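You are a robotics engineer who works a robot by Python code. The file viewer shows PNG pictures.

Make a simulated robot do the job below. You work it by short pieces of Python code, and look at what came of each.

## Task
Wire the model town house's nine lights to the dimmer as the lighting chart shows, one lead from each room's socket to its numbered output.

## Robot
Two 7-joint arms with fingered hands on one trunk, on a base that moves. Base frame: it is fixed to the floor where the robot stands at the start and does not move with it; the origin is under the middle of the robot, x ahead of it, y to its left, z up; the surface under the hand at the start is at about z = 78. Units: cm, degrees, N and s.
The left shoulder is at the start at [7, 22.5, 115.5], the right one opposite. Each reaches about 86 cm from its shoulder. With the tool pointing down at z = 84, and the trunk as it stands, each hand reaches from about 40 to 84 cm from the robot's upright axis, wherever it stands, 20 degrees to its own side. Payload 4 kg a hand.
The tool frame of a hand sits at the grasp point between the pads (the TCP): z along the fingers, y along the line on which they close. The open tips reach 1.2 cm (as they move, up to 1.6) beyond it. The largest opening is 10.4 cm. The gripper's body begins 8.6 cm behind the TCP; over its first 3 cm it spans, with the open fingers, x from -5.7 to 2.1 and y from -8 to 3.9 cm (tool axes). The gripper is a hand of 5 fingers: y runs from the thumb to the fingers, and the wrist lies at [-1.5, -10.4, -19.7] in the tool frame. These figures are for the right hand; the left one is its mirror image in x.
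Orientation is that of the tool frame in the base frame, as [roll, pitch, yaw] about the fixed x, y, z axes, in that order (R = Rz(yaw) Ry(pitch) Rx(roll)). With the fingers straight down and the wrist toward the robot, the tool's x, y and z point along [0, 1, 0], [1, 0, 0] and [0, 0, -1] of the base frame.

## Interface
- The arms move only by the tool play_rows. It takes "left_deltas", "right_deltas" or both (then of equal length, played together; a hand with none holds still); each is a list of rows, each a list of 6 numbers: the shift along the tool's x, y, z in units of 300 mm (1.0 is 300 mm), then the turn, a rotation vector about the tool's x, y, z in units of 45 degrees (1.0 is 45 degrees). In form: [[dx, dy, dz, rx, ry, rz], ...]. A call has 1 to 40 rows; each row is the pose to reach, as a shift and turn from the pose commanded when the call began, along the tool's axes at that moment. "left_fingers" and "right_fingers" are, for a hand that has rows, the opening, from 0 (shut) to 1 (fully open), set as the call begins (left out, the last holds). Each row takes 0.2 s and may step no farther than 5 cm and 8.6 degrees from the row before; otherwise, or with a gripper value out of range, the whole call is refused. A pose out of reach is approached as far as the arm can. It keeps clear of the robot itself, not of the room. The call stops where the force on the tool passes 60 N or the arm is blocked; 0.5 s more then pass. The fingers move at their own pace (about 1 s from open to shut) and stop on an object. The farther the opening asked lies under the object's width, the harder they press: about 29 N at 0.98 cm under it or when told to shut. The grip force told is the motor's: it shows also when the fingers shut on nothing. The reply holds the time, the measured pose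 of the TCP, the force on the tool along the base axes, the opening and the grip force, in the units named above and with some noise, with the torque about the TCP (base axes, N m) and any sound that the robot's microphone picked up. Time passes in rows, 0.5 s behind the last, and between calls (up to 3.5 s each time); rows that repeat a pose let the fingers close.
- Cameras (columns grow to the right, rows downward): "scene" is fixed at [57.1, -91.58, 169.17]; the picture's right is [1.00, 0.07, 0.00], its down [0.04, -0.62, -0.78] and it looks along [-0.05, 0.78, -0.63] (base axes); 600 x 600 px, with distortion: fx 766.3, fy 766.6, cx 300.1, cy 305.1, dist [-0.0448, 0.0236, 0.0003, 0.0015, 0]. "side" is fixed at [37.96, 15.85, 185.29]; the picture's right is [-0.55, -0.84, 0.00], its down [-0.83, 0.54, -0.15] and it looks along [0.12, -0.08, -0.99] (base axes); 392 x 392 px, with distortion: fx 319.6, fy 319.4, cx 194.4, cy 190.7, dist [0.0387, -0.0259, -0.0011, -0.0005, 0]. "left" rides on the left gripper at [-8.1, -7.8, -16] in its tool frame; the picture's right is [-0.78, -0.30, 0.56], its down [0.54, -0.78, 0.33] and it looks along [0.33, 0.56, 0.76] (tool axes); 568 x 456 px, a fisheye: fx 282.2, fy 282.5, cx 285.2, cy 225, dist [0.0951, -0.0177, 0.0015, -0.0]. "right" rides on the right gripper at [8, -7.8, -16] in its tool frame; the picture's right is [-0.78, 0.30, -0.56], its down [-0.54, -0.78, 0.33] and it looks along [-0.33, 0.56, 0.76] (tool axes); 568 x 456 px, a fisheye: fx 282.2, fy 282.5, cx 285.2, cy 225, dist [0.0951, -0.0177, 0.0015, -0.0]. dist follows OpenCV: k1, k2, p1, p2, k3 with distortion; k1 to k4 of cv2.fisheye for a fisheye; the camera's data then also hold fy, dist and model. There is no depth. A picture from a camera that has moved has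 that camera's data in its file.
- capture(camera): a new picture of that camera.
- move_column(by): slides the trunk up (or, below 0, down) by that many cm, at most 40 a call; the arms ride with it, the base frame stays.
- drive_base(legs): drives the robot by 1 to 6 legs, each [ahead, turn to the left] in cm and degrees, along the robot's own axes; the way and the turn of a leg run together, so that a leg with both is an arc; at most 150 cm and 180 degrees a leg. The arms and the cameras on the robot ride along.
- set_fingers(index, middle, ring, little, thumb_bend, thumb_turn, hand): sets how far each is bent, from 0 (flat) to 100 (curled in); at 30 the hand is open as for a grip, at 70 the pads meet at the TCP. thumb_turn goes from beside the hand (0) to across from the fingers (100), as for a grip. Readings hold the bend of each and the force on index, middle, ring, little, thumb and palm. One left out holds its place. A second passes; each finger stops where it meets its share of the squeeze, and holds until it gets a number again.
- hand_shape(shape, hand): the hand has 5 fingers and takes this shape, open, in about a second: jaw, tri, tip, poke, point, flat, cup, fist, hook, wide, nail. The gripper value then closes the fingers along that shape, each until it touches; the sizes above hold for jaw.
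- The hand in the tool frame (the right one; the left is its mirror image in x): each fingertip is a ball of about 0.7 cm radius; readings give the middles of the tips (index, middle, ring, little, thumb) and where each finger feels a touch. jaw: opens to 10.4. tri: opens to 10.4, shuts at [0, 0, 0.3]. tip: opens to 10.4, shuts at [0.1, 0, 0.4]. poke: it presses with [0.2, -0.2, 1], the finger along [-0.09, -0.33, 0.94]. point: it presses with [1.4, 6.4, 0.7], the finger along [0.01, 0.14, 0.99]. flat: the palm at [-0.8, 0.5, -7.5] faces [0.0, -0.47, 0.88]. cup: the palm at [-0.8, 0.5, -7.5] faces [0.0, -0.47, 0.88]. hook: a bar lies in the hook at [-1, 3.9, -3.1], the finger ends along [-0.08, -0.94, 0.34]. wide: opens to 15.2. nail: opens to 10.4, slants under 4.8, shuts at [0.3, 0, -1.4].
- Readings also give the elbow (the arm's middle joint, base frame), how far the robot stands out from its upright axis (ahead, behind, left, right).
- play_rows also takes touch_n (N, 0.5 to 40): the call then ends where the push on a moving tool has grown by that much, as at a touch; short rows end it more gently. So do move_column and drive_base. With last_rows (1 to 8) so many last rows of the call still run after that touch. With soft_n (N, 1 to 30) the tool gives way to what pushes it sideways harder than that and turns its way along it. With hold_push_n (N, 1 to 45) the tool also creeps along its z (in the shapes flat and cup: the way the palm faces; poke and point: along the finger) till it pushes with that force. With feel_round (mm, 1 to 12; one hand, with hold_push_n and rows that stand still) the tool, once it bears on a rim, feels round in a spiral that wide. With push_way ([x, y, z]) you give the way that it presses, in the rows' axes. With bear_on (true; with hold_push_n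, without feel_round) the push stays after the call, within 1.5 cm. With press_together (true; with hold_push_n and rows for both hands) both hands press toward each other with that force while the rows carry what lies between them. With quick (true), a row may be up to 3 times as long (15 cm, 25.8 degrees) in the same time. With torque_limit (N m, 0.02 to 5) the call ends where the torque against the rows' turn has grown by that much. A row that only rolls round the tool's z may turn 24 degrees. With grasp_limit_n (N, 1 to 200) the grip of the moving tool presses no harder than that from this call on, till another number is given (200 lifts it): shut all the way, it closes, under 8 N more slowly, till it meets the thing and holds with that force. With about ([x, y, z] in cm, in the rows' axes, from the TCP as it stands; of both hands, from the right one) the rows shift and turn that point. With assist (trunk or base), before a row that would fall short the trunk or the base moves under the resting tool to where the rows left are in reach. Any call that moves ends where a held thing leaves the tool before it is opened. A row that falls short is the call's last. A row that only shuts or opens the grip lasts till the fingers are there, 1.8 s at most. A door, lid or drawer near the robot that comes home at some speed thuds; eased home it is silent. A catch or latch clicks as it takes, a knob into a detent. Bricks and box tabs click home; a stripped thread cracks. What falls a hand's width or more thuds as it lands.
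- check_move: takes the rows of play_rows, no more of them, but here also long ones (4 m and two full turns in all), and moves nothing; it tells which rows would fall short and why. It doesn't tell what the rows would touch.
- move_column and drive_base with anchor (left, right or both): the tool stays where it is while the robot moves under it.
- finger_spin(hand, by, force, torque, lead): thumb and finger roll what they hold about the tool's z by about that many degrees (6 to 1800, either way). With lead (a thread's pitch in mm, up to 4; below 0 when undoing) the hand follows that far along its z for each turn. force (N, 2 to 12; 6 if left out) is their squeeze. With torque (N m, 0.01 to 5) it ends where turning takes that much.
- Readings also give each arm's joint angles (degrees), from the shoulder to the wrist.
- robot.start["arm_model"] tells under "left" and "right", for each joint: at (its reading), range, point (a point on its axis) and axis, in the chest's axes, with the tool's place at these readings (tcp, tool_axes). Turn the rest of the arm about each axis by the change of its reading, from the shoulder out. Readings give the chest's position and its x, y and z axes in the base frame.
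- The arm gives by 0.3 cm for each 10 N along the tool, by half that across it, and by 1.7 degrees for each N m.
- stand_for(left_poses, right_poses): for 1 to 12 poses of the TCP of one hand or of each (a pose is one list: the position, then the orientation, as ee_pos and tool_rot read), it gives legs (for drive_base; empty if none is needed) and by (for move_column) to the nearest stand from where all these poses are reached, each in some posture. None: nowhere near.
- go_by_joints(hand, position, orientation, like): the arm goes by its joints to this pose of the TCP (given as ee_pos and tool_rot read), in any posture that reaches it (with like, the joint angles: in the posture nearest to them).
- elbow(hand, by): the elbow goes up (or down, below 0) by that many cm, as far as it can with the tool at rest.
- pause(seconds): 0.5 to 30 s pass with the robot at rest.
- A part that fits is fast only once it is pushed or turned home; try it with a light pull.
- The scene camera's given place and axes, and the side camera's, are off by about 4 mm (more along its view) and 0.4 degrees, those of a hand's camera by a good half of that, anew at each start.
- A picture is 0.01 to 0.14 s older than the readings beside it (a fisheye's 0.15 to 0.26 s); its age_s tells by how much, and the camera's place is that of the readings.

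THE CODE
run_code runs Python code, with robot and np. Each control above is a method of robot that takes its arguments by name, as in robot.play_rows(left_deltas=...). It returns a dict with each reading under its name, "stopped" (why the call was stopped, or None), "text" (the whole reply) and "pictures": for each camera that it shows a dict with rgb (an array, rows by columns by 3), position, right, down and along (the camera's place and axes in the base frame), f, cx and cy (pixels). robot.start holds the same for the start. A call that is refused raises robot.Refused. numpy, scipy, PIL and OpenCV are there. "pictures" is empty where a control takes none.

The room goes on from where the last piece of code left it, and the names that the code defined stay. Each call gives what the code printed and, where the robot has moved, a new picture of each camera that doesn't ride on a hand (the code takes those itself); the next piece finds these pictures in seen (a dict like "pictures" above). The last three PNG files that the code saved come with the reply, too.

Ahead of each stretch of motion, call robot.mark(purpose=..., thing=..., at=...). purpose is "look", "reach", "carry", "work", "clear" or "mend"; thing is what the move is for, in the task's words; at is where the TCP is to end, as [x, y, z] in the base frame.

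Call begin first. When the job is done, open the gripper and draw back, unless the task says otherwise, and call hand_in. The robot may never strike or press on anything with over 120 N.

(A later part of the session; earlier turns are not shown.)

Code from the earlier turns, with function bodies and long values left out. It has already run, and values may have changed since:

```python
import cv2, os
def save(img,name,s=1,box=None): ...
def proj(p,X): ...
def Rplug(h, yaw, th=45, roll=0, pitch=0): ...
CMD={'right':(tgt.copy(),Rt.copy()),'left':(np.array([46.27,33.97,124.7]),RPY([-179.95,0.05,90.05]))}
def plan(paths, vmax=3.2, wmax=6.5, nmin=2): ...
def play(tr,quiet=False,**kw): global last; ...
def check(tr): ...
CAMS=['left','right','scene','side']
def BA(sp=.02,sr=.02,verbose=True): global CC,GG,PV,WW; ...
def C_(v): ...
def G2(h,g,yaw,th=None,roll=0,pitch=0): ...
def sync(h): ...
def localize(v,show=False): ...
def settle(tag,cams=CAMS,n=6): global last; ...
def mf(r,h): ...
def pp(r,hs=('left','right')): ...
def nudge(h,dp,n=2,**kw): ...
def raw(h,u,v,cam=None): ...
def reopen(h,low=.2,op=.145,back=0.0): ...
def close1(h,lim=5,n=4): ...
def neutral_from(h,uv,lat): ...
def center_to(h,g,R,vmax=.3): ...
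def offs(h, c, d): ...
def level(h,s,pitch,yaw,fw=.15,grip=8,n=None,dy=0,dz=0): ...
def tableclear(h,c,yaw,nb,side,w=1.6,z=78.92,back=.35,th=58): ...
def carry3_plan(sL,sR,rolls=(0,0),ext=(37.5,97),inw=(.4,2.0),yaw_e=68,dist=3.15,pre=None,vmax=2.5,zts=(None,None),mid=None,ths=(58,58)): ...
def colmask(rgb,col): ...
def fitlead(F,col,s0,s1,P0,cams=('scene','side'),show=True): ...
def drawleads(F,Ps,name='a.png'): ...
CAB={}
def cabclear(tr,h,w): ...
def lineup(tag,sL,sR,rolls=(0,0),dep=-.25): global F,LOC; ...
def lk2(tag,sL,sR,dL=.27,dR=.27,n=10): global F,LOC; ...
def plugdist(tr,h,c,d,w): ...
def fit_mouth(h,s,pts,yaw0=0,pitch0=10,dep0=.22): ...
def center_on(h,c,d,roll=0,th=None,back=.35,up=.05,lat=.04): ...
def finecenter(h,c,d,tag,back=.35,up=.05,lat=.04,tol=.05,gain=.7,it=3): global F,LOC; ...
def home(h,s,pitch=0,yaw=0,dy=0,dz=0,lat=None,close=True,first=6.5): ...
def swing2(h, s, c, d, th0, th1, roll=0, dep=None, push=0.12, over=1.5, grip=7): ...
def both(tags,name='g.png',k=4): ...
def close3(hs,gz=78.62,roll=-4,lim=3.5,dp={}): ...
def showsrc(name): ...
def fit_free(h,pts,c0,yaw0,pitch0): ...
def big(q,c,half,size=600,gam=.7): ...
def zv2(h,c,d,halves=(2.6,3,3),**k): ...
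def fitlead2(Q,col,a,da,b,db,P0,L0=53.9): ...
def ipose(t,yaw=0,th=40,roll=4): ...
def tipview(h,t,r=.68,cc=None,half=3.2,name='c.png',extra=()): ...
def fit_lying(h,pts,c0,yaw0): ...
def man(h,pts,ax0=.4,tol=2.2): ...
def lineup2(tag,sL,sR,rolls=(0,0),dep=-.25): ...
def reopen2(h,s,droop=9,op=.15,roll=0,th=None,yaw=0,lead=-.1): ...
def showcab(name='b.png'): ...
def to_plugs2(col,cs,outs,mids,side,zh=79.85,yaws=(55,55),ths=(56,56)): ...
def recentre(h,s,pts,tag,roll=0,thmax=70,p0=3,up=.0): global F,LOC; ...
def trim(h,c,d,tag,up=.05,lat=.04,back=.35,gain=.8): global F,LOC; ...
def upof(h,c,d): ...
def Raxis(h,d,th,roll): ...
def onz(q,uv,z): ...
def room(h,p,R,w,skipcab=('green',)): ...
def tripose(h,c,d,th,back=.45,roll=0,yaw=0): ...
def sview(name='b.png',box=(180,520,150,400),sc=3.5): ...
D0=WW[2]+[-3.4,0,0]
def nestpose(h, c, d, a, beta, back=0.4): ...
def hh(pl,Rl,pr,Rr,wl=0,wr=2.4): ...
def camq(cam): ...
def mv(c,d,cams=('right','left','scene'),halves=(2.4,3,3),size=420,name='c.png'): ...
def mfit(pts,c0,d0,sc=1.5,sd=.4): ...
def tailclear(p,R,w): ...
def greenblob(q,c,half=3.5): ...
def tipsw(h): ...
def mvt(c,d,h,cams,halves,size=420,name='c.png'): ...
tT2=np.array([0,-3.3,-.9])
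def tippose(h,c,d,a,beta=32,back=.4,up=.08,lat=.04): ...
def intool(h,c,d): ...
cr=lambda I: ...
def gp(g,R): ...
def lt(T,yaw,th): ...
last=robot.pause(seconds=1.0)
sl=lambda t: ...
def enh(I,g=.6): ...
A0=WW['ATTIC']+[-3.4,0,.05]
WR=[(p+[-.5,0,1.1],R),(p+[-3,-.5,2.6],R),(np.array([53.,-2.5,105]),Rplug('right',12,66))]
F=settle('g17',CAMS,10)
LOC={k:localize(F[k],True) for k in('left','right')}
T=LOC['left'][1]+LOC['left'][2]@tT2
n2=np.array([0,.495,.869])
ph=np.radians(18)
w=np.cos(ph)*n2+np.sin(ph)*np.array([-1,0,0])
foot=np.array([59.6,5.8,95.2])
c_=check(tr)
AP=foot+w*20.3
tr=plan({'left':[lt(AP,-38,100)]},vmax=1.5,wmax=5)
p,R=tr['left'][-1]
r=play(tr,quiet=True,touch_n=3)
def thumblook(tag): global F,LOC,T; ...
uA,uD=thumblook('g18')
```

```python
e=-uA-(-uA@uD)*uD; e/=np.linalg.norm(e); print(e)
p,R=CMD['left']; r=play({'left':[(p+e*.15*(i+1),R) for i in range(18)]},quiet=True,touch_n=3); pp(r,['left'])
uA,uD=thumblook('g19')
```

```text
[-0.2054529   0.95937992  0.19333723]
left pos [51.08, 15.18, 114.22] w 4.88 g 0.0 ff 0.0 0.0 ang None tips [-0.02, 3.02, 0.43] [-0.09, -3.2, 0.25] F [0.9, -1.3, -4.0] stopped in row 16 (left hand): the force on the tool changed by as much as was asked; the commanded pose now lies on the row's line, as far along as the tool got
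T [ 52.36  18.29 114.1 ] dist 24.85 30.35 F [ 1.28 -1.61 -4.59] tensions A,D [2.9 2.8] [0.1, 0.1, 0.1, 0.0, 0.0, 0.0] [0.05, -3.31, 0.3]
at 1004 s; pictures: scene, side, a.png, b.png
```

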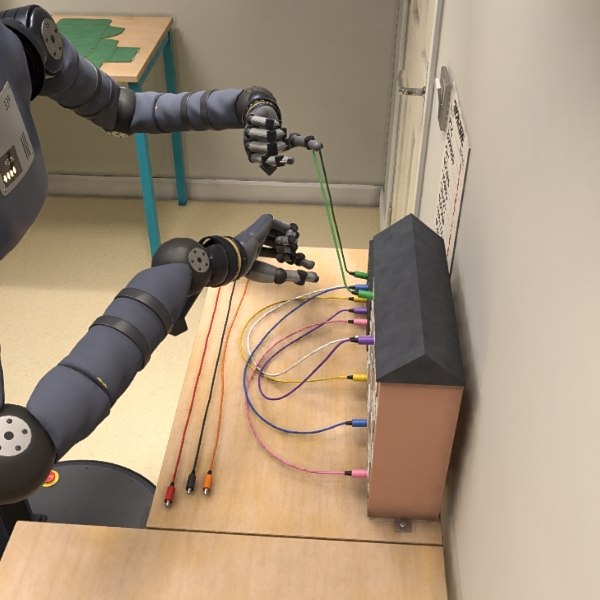

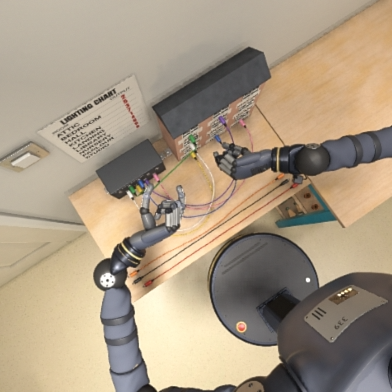

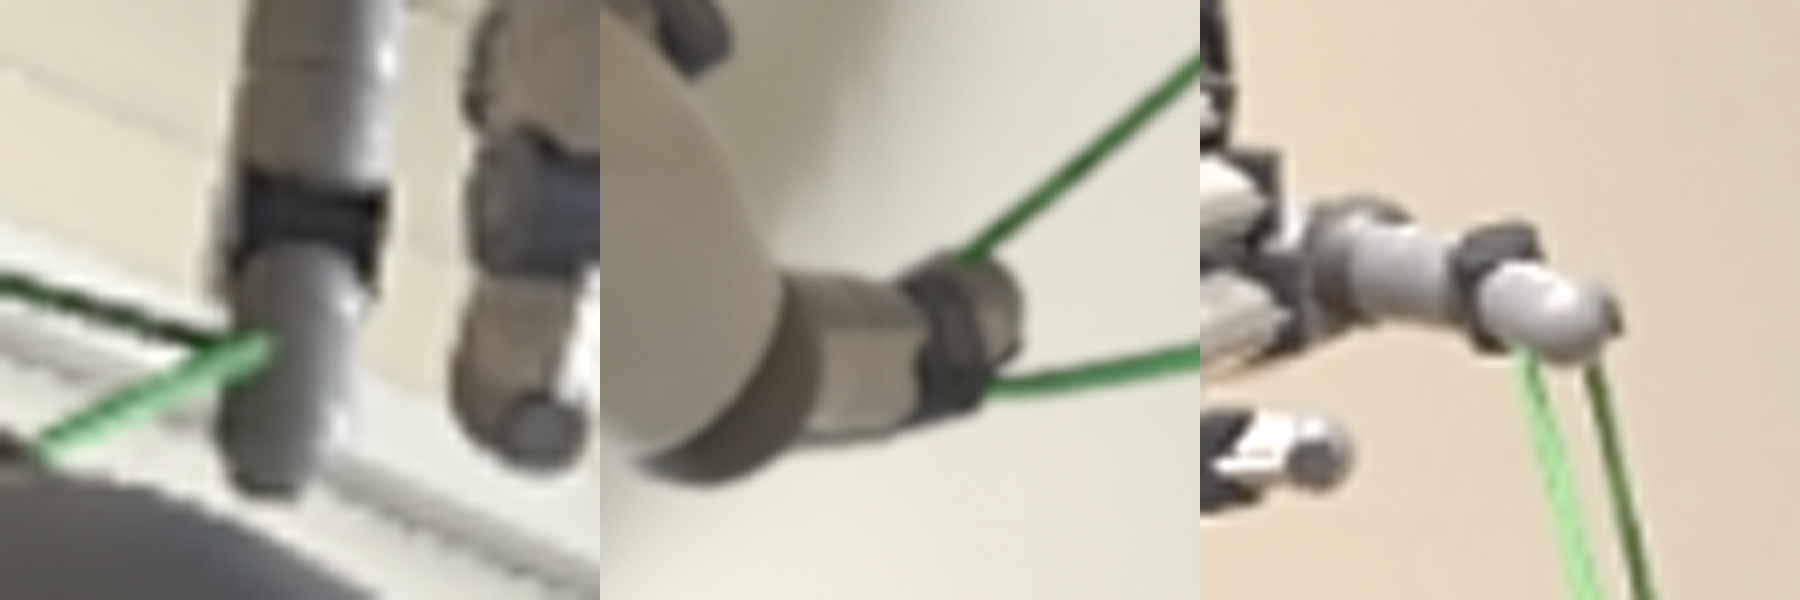

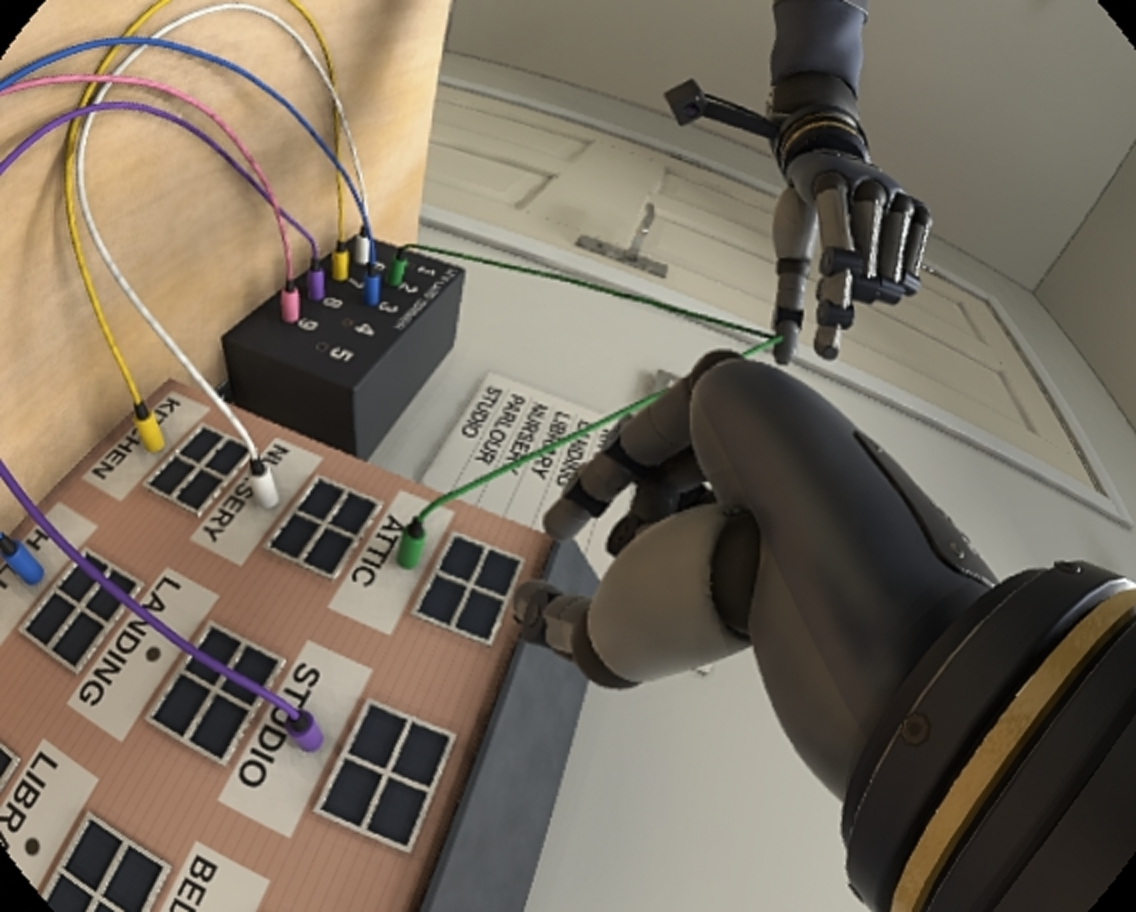

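```python
def vpull(dn,n=12,step=.1,bias=0):
    e=-(uA*(1-bias)+uD*(1+bias)); e/=np.linalg.norm(e)
    p,R=CMD['left']; r=play({'left':[(p+e*step*(i+1),R) for i in range(n)]},quiet=True,touch_n=dn); pp(r,['left']); print([l for l in r['text'].split('\n') if l.startswith('heard')]); return r
def pluglook():
    save(np.hstack([big(LOC['right'][0],WW['ATTIC']+[-1.5,0,0],3,450),big(LOC['right'][0],WW[2]+[-1.5,0,0],3,450),big(C_(F['scene']),WW['ATTIC']+[-1.5,0,0],3,450),big(C_(F['scene']),WW[2]+[-1.5,0,0],3,450)]),'b.png')
r=vpull(3.5); uA,uD=thumblook('g20'); pluglook()
```

```text
left pos [50.68, 15.53, 115.38] w 4.91 g 0.1 ff 0.0 0.1 ang None tips [-0.02, 3.02, 0.43] [0.05, -3.31, 0.3] F [0.6, -0.1, -0.1] None
[]
T [ 51.92  18.65 115.25] dist 25.97 31.49 F [ 0.23 -0.11  0.1 ] tensions A,D [ 0.2 -0.2] [0.0, 0.1, 0.1, 0.1, 0.0, 0.1] [0.05, -3.31, 0.3]
at 1008 s; pictures: scene, side, a.png, b.png
```

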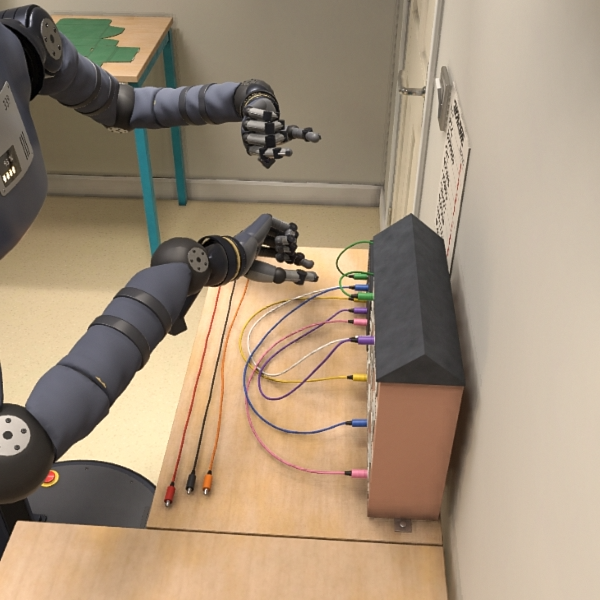

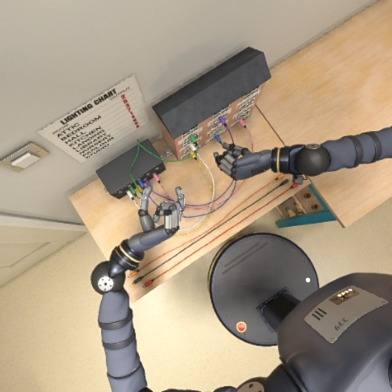

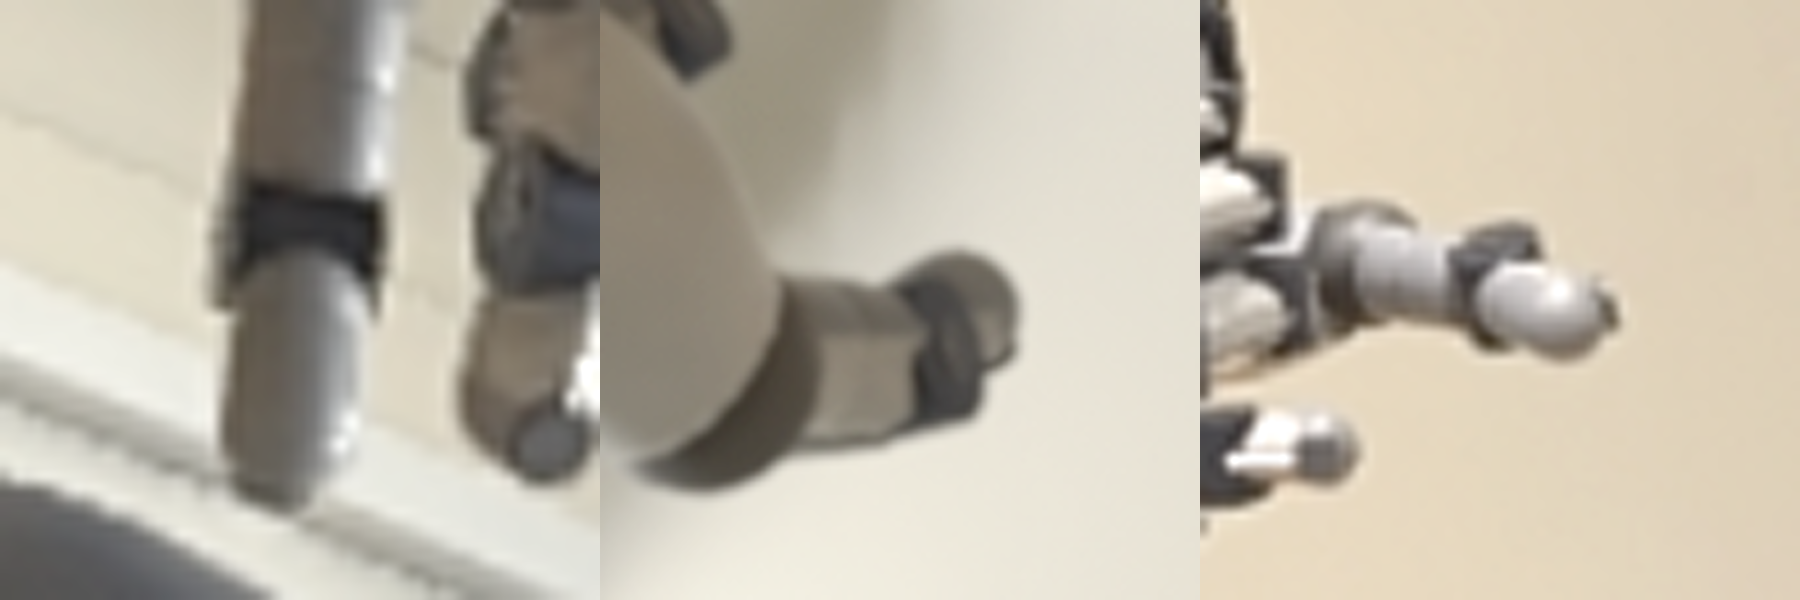

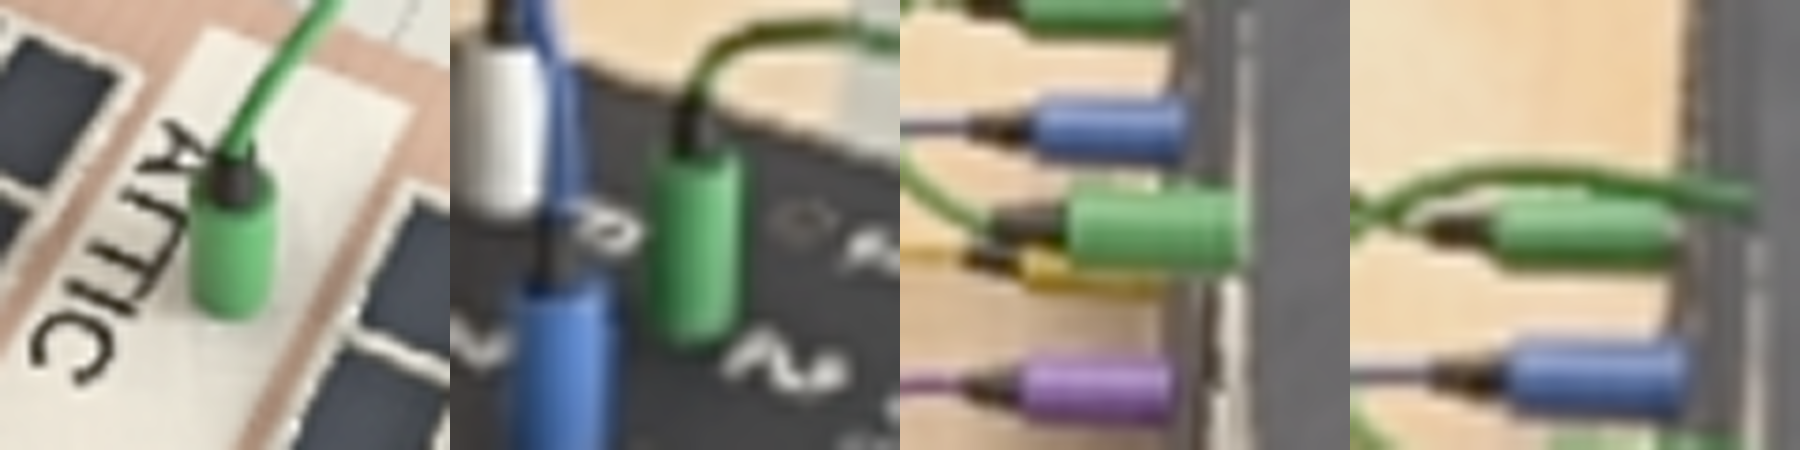

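```python
F=settle('g21',CAMS,10); LOC={k:localize(F[k],True) for k in('left','right')}
save(cv2.resize(F['right']['rgb'],None,fx=2,fy=2,interpolation=cv2.INTER_CUBIC),'a.png')
save(cv2.resize(F['left']['rgb'],None,fx=2,fy=2,interpolation=cv2.INTER_CUBIC),'b.png')
save(np.hstack([big(C_(F['side']),[62,15,88],20,700),big(C_(F['scene']),[60,15,88],16,700)]),'c.png')
showsrc('fitlead2'); showsrc('showcab'); showsrc('plugballs')
```

```text
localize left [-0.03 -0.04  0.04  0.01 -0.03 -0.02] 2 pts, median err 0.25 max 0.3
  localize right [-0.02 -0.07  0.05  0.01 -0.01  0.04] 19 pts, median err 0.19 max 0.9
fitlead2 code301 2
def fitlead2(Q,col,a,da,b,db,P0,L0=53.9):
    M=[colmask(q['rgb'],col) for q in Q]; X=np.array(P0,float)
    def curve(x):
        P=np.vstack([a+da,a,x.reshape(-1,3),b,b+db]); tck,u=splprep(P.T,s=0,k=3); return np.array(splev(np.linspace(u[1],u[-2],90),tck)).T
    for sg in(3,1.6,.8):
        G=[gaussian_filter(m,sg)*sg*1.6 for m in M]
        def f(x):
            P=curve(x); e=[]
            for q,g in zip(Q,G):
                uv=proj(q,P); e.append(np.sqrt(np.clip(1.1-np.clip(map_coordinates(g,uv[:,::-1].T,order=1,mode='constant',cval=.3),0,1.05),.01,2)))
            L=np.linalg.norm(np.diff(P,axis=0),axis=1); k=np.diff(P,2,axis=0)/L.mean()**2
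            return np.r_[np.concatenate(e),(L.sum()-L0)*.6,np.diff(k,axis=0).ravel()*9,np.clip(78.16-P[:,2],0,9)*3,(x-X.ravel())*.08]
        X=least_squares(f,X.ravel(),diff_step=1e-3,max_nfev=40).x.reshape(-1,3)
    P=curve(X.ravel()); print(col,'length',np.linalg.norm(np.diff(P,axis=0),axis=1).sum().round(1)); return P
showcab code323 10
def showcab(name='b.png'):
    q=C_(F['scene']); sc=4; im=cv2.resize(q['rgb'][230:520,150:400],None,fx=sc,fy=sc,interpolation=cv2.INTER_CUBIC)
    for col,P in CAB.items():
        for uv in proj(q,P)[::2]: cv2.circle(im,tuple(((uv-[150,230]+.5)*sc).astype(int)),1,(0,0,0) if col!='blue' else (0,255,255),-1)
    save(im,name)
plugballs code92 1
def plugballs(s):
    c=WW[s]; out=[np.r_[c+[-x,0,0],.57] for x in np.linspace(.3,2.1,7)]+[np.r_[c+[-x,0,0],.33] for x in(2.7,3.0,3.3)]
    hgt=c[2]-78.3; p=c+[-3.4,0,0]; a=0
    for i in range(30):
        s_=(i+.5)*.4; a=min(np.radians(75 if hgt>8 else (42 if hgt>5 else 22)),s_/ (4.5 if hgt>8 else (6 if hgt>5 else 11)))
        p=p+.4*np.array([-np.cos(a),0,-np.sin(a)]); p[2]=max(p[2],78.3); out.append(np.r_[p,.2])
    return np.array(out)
at 1008 s; pictures: scene, side, a.png, b.png, c.png
```

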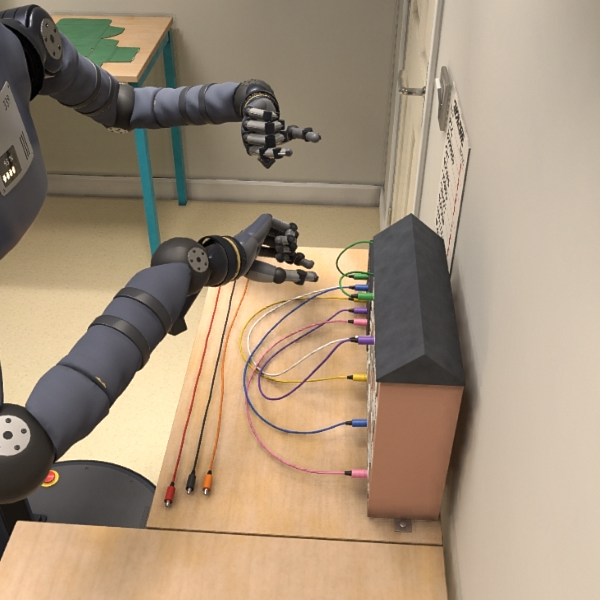

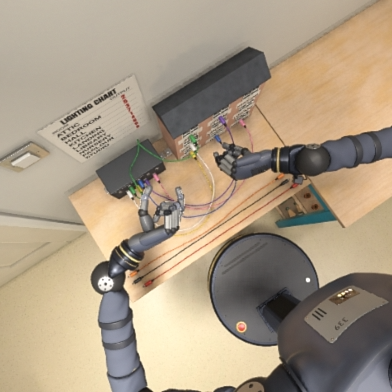

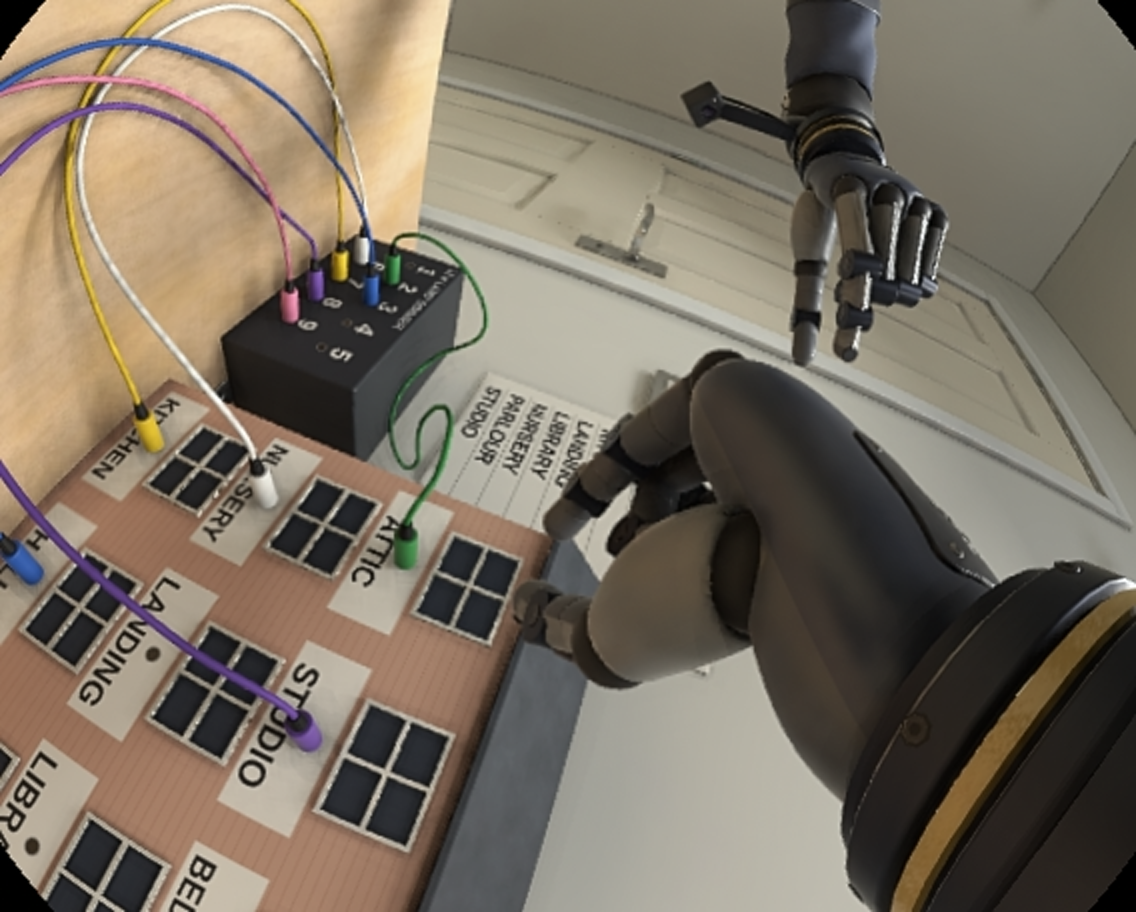

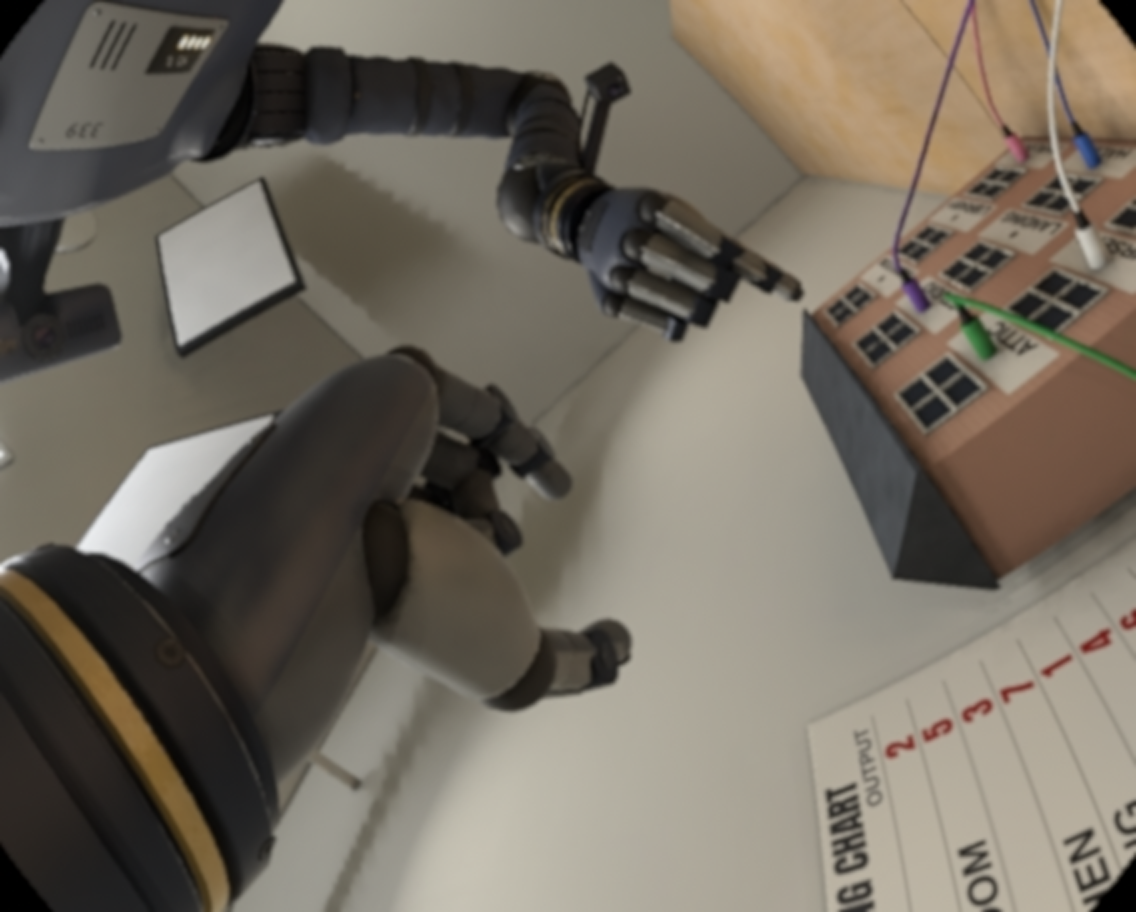

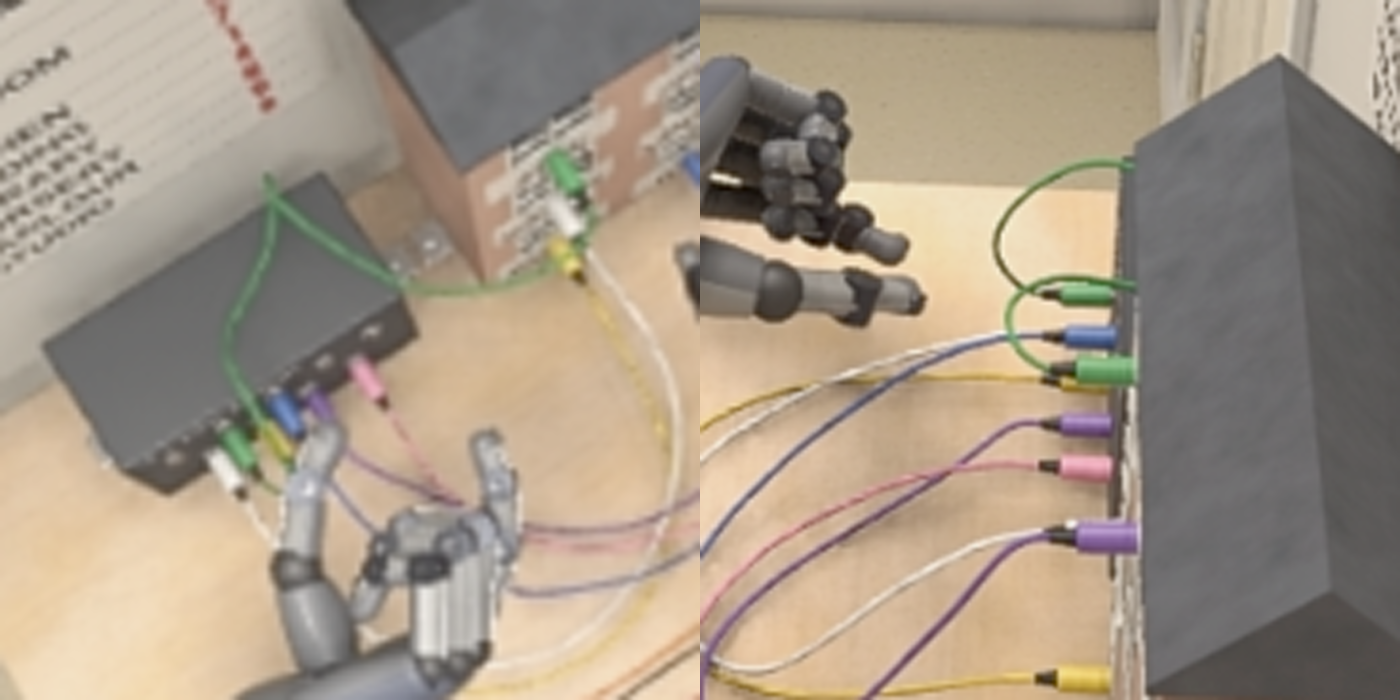

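```python
def seatview(keys,cams,half=2.2,size=300,name='a.png'):
    rows_=[]
    for cam in cams:
        q=camq(cam); row=[]
        for s in keys:
            c=WW[s]+[-1.2,0,0]; uv=proj(q,c); m=int(np.linalg.norm(proj(q,c+np.array(q['right'])*half)-uv))+1; u0,v0=int(uv[0])-m,int(uv[1])-m; k=size/(2*m)
            I=cv2.copyMakeBorder(q['rgb'],300,300,300,300,cv2.BORDER_CONSTANT)[max(v0+300,0):v0+300+2*m,max(u0+300,0):u0+300+2*m]
            if I.shape[:2]!=(2*m,2*m) or I.max()==0: row.append(np.zeros((size,size,3),np.uint8)); continue
            im=cv2.resize(enh(I,.7),(size,size),interpolation=cv2.INTER_CUBIC)
            an=np.linspace(0,2*np.pi,20)[:,None]; ring=np.cos(an)*[0,1,0]+np.sin(an)*[0,0,1]
            for sx in(-1.2,1.2):
                for p_ in (proj(q,c+[sx,0,0]+ring*.57)-[u0,v0]+.5)*k-.5: cv2.circle(im,tuple(np.round(p_).astype(int).tolist()),1,(255,0,0),-1)
            cv2.putText(im,str(s),(4,18),0,.6,(255,255,0),2); row.append(im)
        rows_.append(np.hstack(row))
    save(np.vstack(rows_),name)
seatview([2,3,8,9,'ATTIC','STUDIO'],('scene','right'))
```

```text
at 1008 s; pictures: a.png
```

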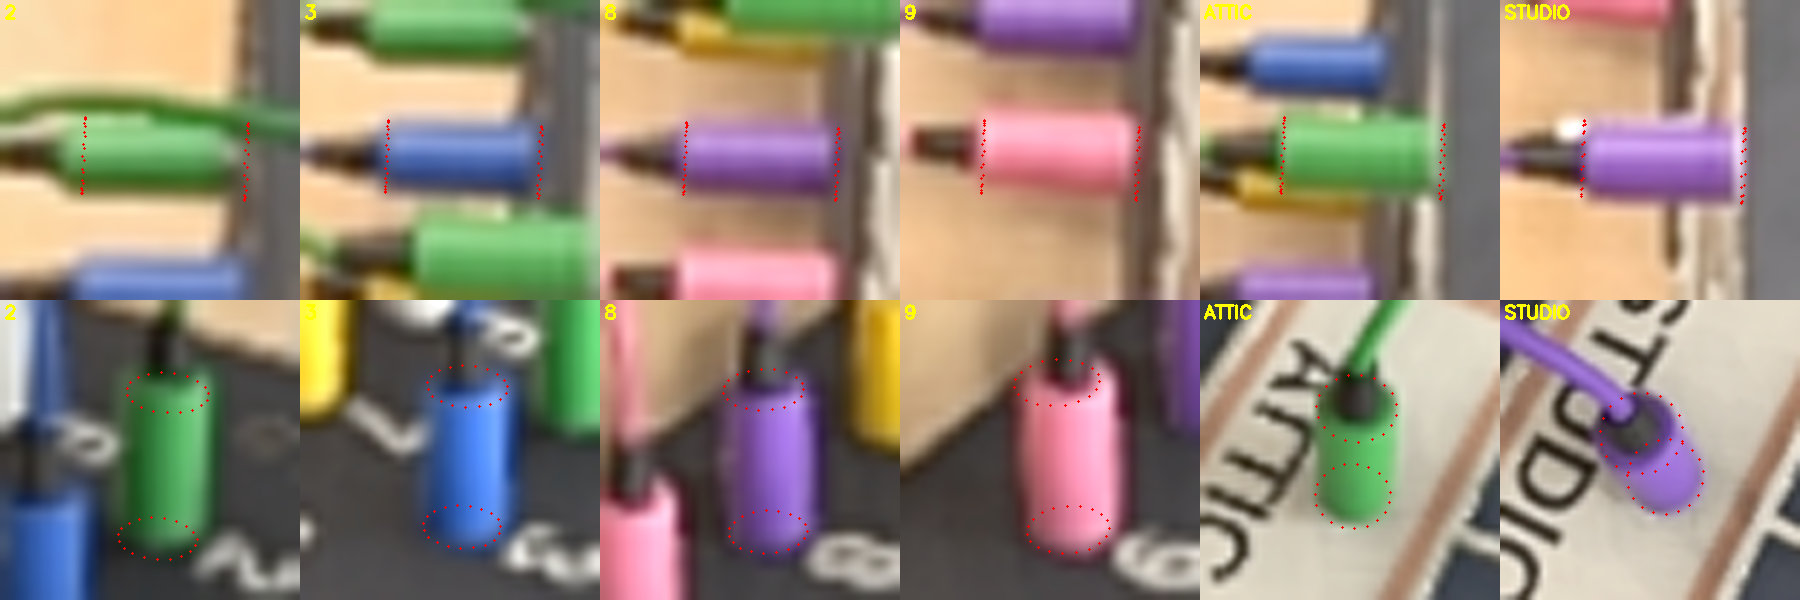

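```python
Q=[C_(F['scene']),C_(F['side']),LOC['right'][0]]
P0=[[56.8,23,87.5],[58,22,92],[63,21.5,93],[67,19,90.5],[70,15,89.8],[71.5,14,92],[68,13.5,96],[62,10,98],[57.5,4,98.3]]
Pg=fitlead2(Q,'green',D0+[-.2,0,0],np.array([1.,0,0]),A0,np.array([1.,0,0]),P0)
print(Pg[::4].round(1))
im=cv2.resize(F['right']['rgb'][80:320,140:320],None,fx=4,fy=4,interpolation=cv2.INTER_CUBIC)
for uv in proj(LOC['right'][0],Pg): cv2.circle(im,tuple(((uv-[140,80]+.5)*4).astype(int).tolist()),2,(255,0,0),-1)
im2=cv2.resize(F['side']['rgb'][100:220,100:220],None,fx=8,fy=8,interpolation=cv2.INTER_CUBIC)
for uv in proj(C_(F['side']),Pg): cv2.circle(im2,tuple(((uv-[100,100]+.5)*8).astype(int).tolist()),2,(255,0,0),-1)
save(np.hstack([im,im2]),'a.png'); showsrc('fingerballs')
```

```text
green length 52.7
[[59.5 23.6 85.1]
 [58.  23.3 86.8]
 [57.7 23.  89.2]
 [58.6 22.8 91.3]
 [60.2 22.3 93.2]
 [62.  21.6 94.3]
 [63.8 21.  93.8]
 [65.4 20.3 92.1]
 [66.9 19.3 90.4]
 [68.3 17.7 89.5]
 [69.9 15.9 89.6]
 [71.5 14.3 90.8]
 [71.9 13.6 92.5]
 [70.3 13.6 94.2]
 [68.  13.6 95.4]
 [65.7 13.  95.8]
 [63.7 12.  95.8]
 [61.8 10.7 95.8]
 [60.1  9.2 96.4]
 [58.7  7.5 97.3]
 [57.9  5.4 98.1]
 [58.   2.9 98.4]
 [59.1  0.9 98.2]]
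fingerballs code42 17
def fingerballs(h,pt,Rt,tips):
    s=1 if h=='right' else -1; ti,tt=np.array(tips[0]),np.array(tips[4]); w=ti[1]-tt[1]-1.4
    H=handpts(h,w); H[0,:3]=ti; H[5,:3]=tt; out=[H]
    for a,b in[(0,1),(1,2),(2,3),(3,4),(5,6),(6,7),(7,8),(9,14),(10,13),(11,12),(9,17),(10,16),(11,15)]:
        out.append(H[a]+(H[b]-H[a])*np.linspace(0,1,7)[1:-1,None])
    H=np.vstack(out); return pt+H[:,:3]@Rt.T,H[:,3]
at 1008 s; pictures: a.png
```

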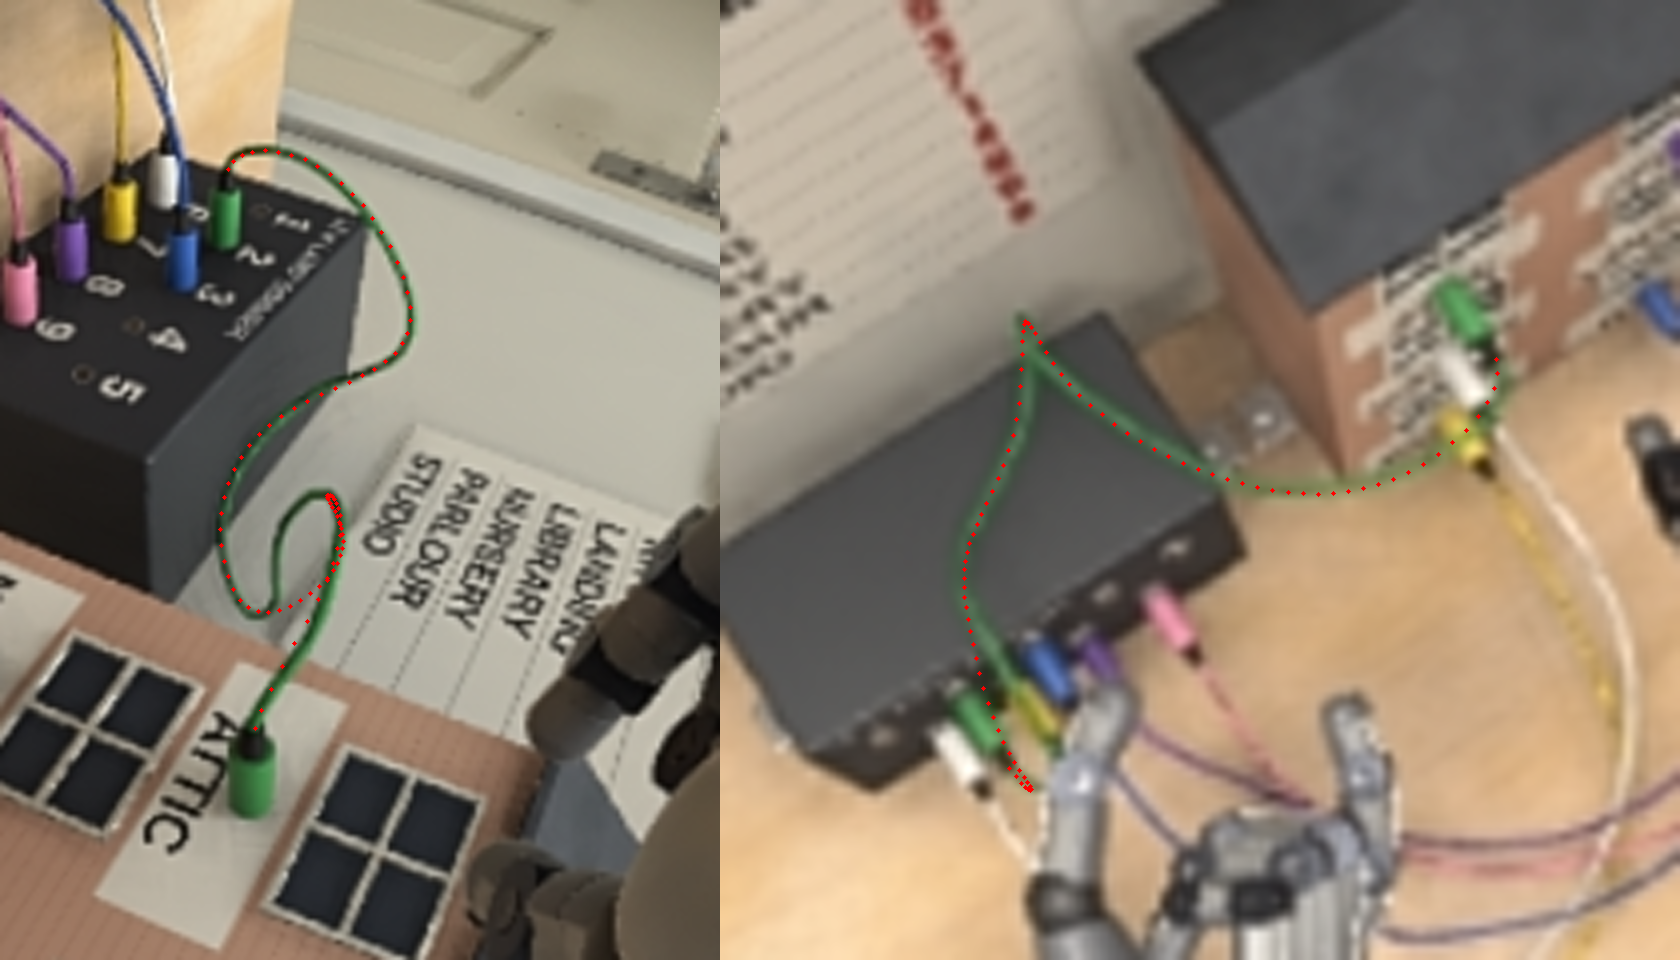

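```python
P0=[[57.3,22.9,86.6],[56.9,21.9,89.5],[59,21.4,92.6],[62,21.3,94.2],[65.4,20.3,92.1],[68.3,17.7,89.5],[71.5,14.5,90.3],[71.6,14.7,93],[66,14,94.5],[61.8,11,95.6],[57.8,5,98.1]]
Pg=fitlead2(Q,'green',D0+[-.2,0,0],np.array([1.,0,0]),A0,np.array([1.,0,0]),P0); CAB['green']=Pg
print(Pg[:24:2].round(1))
im=cv2.resize(F['right']['rgb'][80:320,140:320],None,fx=4,fy=4,interpolation=cv2.INTER_CUBIC)
for uv in proj(LOC['right'][0],Pg): cv2.circle(im,tuple(((uv-[140,80]+.5)*4).astype(int).tolist()),2,(255,0,0),-1)
im2=cv2.resize(F['side']['rgb'][100:220,100:220],None,fx=8,fy=8,interpolation=cv2.INTER_CUBIC)
for uv in proj(C_(F['side']),Pg): cv2.circle(im2,tuple(((uv-[100,100]+.5)*8).astype(int).tolist()),2,(255,0,0),-1)
save(np.hstack([im,im2]),'a.png')
g2=WW[2]+[-1.2-.2-.4,0,.1]
for th in(35,45,58):
  for ro in(0,-20,-35):
    for yw in(0,-15):
        p,R=G2('left',g2,yw,th,ro); cam=p+R@[-8.1,-7.8,-16]
        rm=room('left',p,R,1.6,skipcab=()); rm.pop(2,None)
        print(th,ro,yw,rm,'cam z',cam[2].round(1))
```

```text
green length 53.0
[[59.5 23.6 85.1]
 [58.5 23.4 85.7]
 [57.9 23.2 86.8]
 [57.6 23.  87.9]
 [57.6 22.9 89. ]
 [57.9 22.8 90.1]
 [58.4 22.7 91.1]
 [59.1 22.6 92.1]
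 [60.  22.3 93. ]
 [60.9 22.  93.8]
 [61.9 21.6 94.3]
 [62.8 21.3 94.3]]
35 0 0 {3: 0.31, 'blue': 0.76, 'green': -0.8} cam z 94.0
35 0 -15 {'dimmer': 0.68, 3: 0.65, 'green': -0.78} cam z 94.0
35 -20 0 {'green': -0.8} cam z 90.8
35 -20 -15 {'dimmer': 0.7, 'green': -0.76} cam z 90.8
35 -35 0 {'dimmer': 0.72, 'green': -0.71} cam z 87.9
35 -35 -15 {'dimmer': 0.03, 'green': -0.11} cam z 87.9
45 0 0 {3: 0.28, 'blue': 0.57, 'green': -0.53} cam z 91.1
45 0 -15 {'dimmer': 0.69, 3: 0.66, 'green': -0.78} cam z 91.1
45 -20 0 {'green': -0.38} cam z 88.1
45 -20 -15 {'dimmer': 0.71, 'green': -0.76} cam z 88.1
45 -35 0 {'green': -0.67} cam z 85.5
45 -35 -15 {'dimmer': 0.73, 'green': -0.54} cam z 85.5
58 0 0 {3: 0.15, 'blue': 0.3, 'green': -0.4} cam z 87.0
58 0 -15 {'dimmer': 0.7, 3: 0.59, 'blue': 0.73, 'green': -0.78} cam z 87.0
58 -20 0 {3: 0.74, 'green': -0.63} cam z 84.3
58 -20 -15 {'dimmer': 0.72, 'green': -0.51} cam z 84.3
58 -35 0 {'green': -0.54} cam z 82.2
58 -35 -15 {'dimmer': 0.76, 'green': -0.73} cam z 82.2
at 1008 s; pictures: a.png
```

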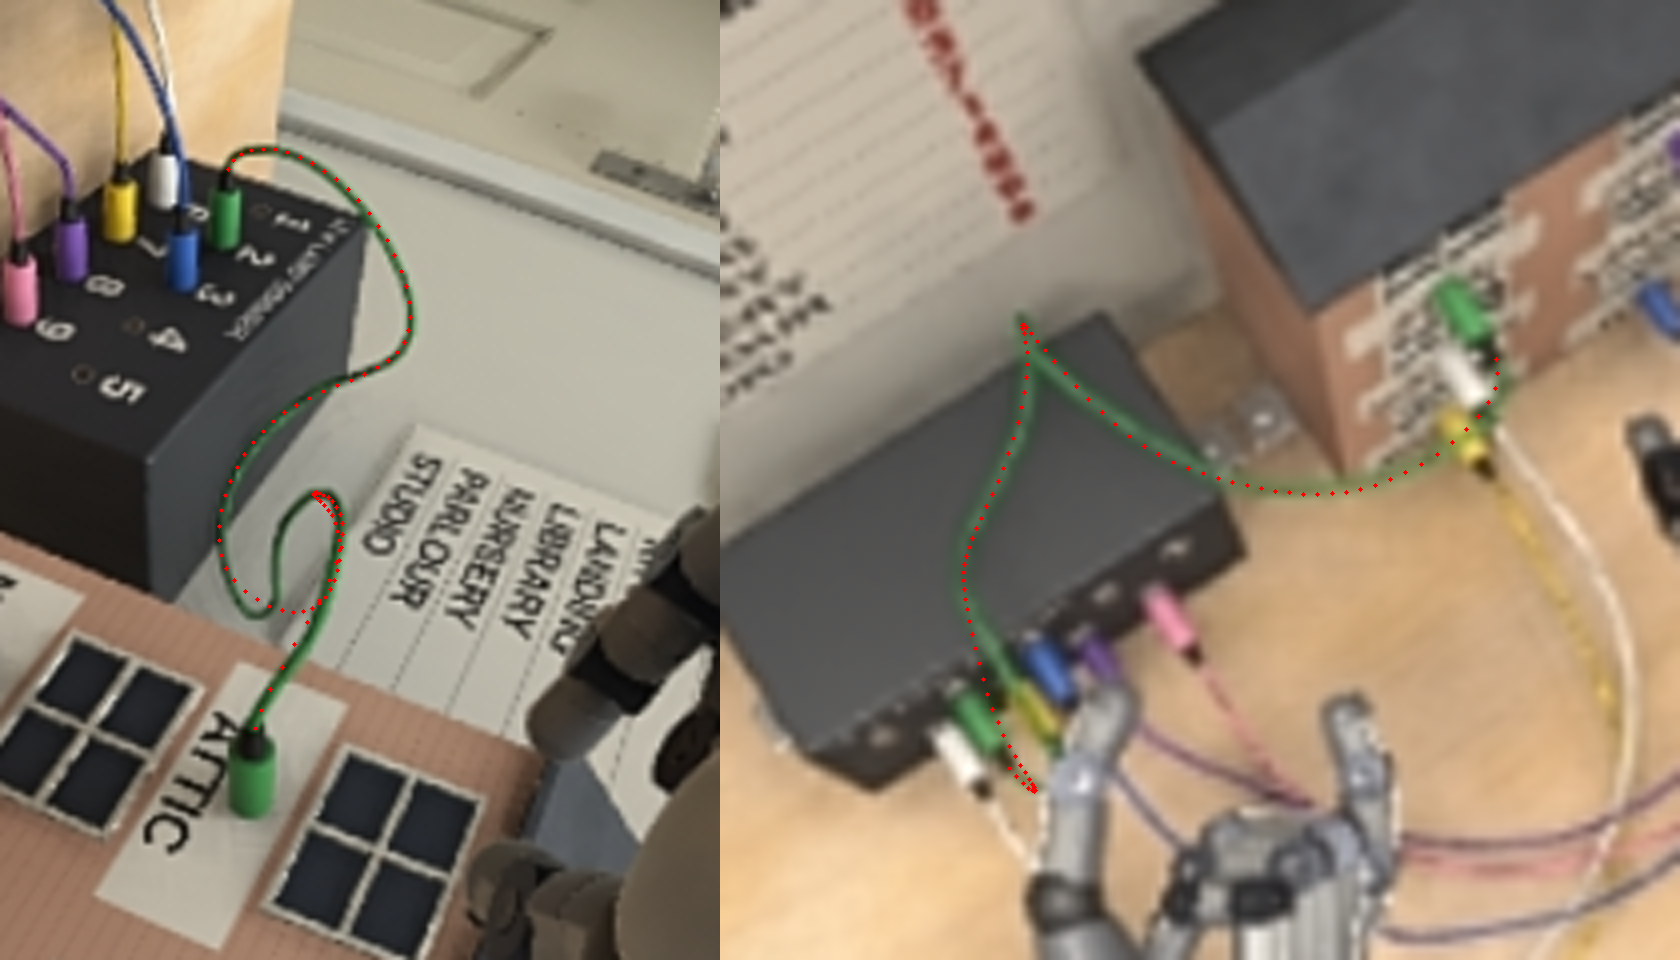

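```python
h='left'; sync(h)
ps,Rs=G2('left',[54.6,23.3,87.0],0,60,-4)
tr=plan({'left':[(np.array([50.5,21,101]),Rplug('left',-15,74,-2)),(ps,Rs)]},vmax=3,wmax=6); tr['left']+=[tr['left'][-1]]
c_=check(tr); print(len(tr['left']),c_,[(hh(*a,*CMD['right'],3,1.5),room('left',*a,2.4,skipcab=())) for a in tr['left']]); assert 'every row' in c_
robot.mark(purpose='mend',thing='press the green dimmer plug home again in output 2',at=list(g2))
r=play(tr,quiet=True,left_fingers=.22,grasp_limit_n=6); pp(r,['left'])
F=settle('g22',CAMS,8); LOC={k:localize(F[k],True) for k in('left','right')}
cc=np.array([58.5,23,87]); save(np.hstack([big(LOC['left'][0],cc,6,600),big(LOC['right'][0],cc,7,600),big(C_(F['scene']),cc,7,600)]),'a.png'); save(big(C_(F['side']),cc,9,600),'b.png')
```

```text
15 every row is in reach [(13.9, {}), (14.2, {}), (14.3, {}), (14.7, {}), (15.3, {}), (16.1, {}), (17.0, {}), (17.8, {}), (18.8, {}), (19.9, {}), (20.5, {}), (21.1, {}), (21.7, {}), (22.3, {}), (22.3, {})]
left pos [54.43, 23.58, 87.48] w 2.14 g 0.0 ff 0.0 0.0 ang None tips [-0.01, 1.84, 0.41] [-0.03, -1.93, 0.32] F [0.0, -0.1, 0.9] None
  localize left [ 0.03 -0.02  0.04  0.    0.02  0.01] 6 pts, median err 0.13 max 0.5
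  localize right [-0.   -0.08  0.04  0.02 -0.01  0.03] 18 pts, median err 0.21 max 0.4
at 1012 s; pictures: scene, side, a.png, b.png
```

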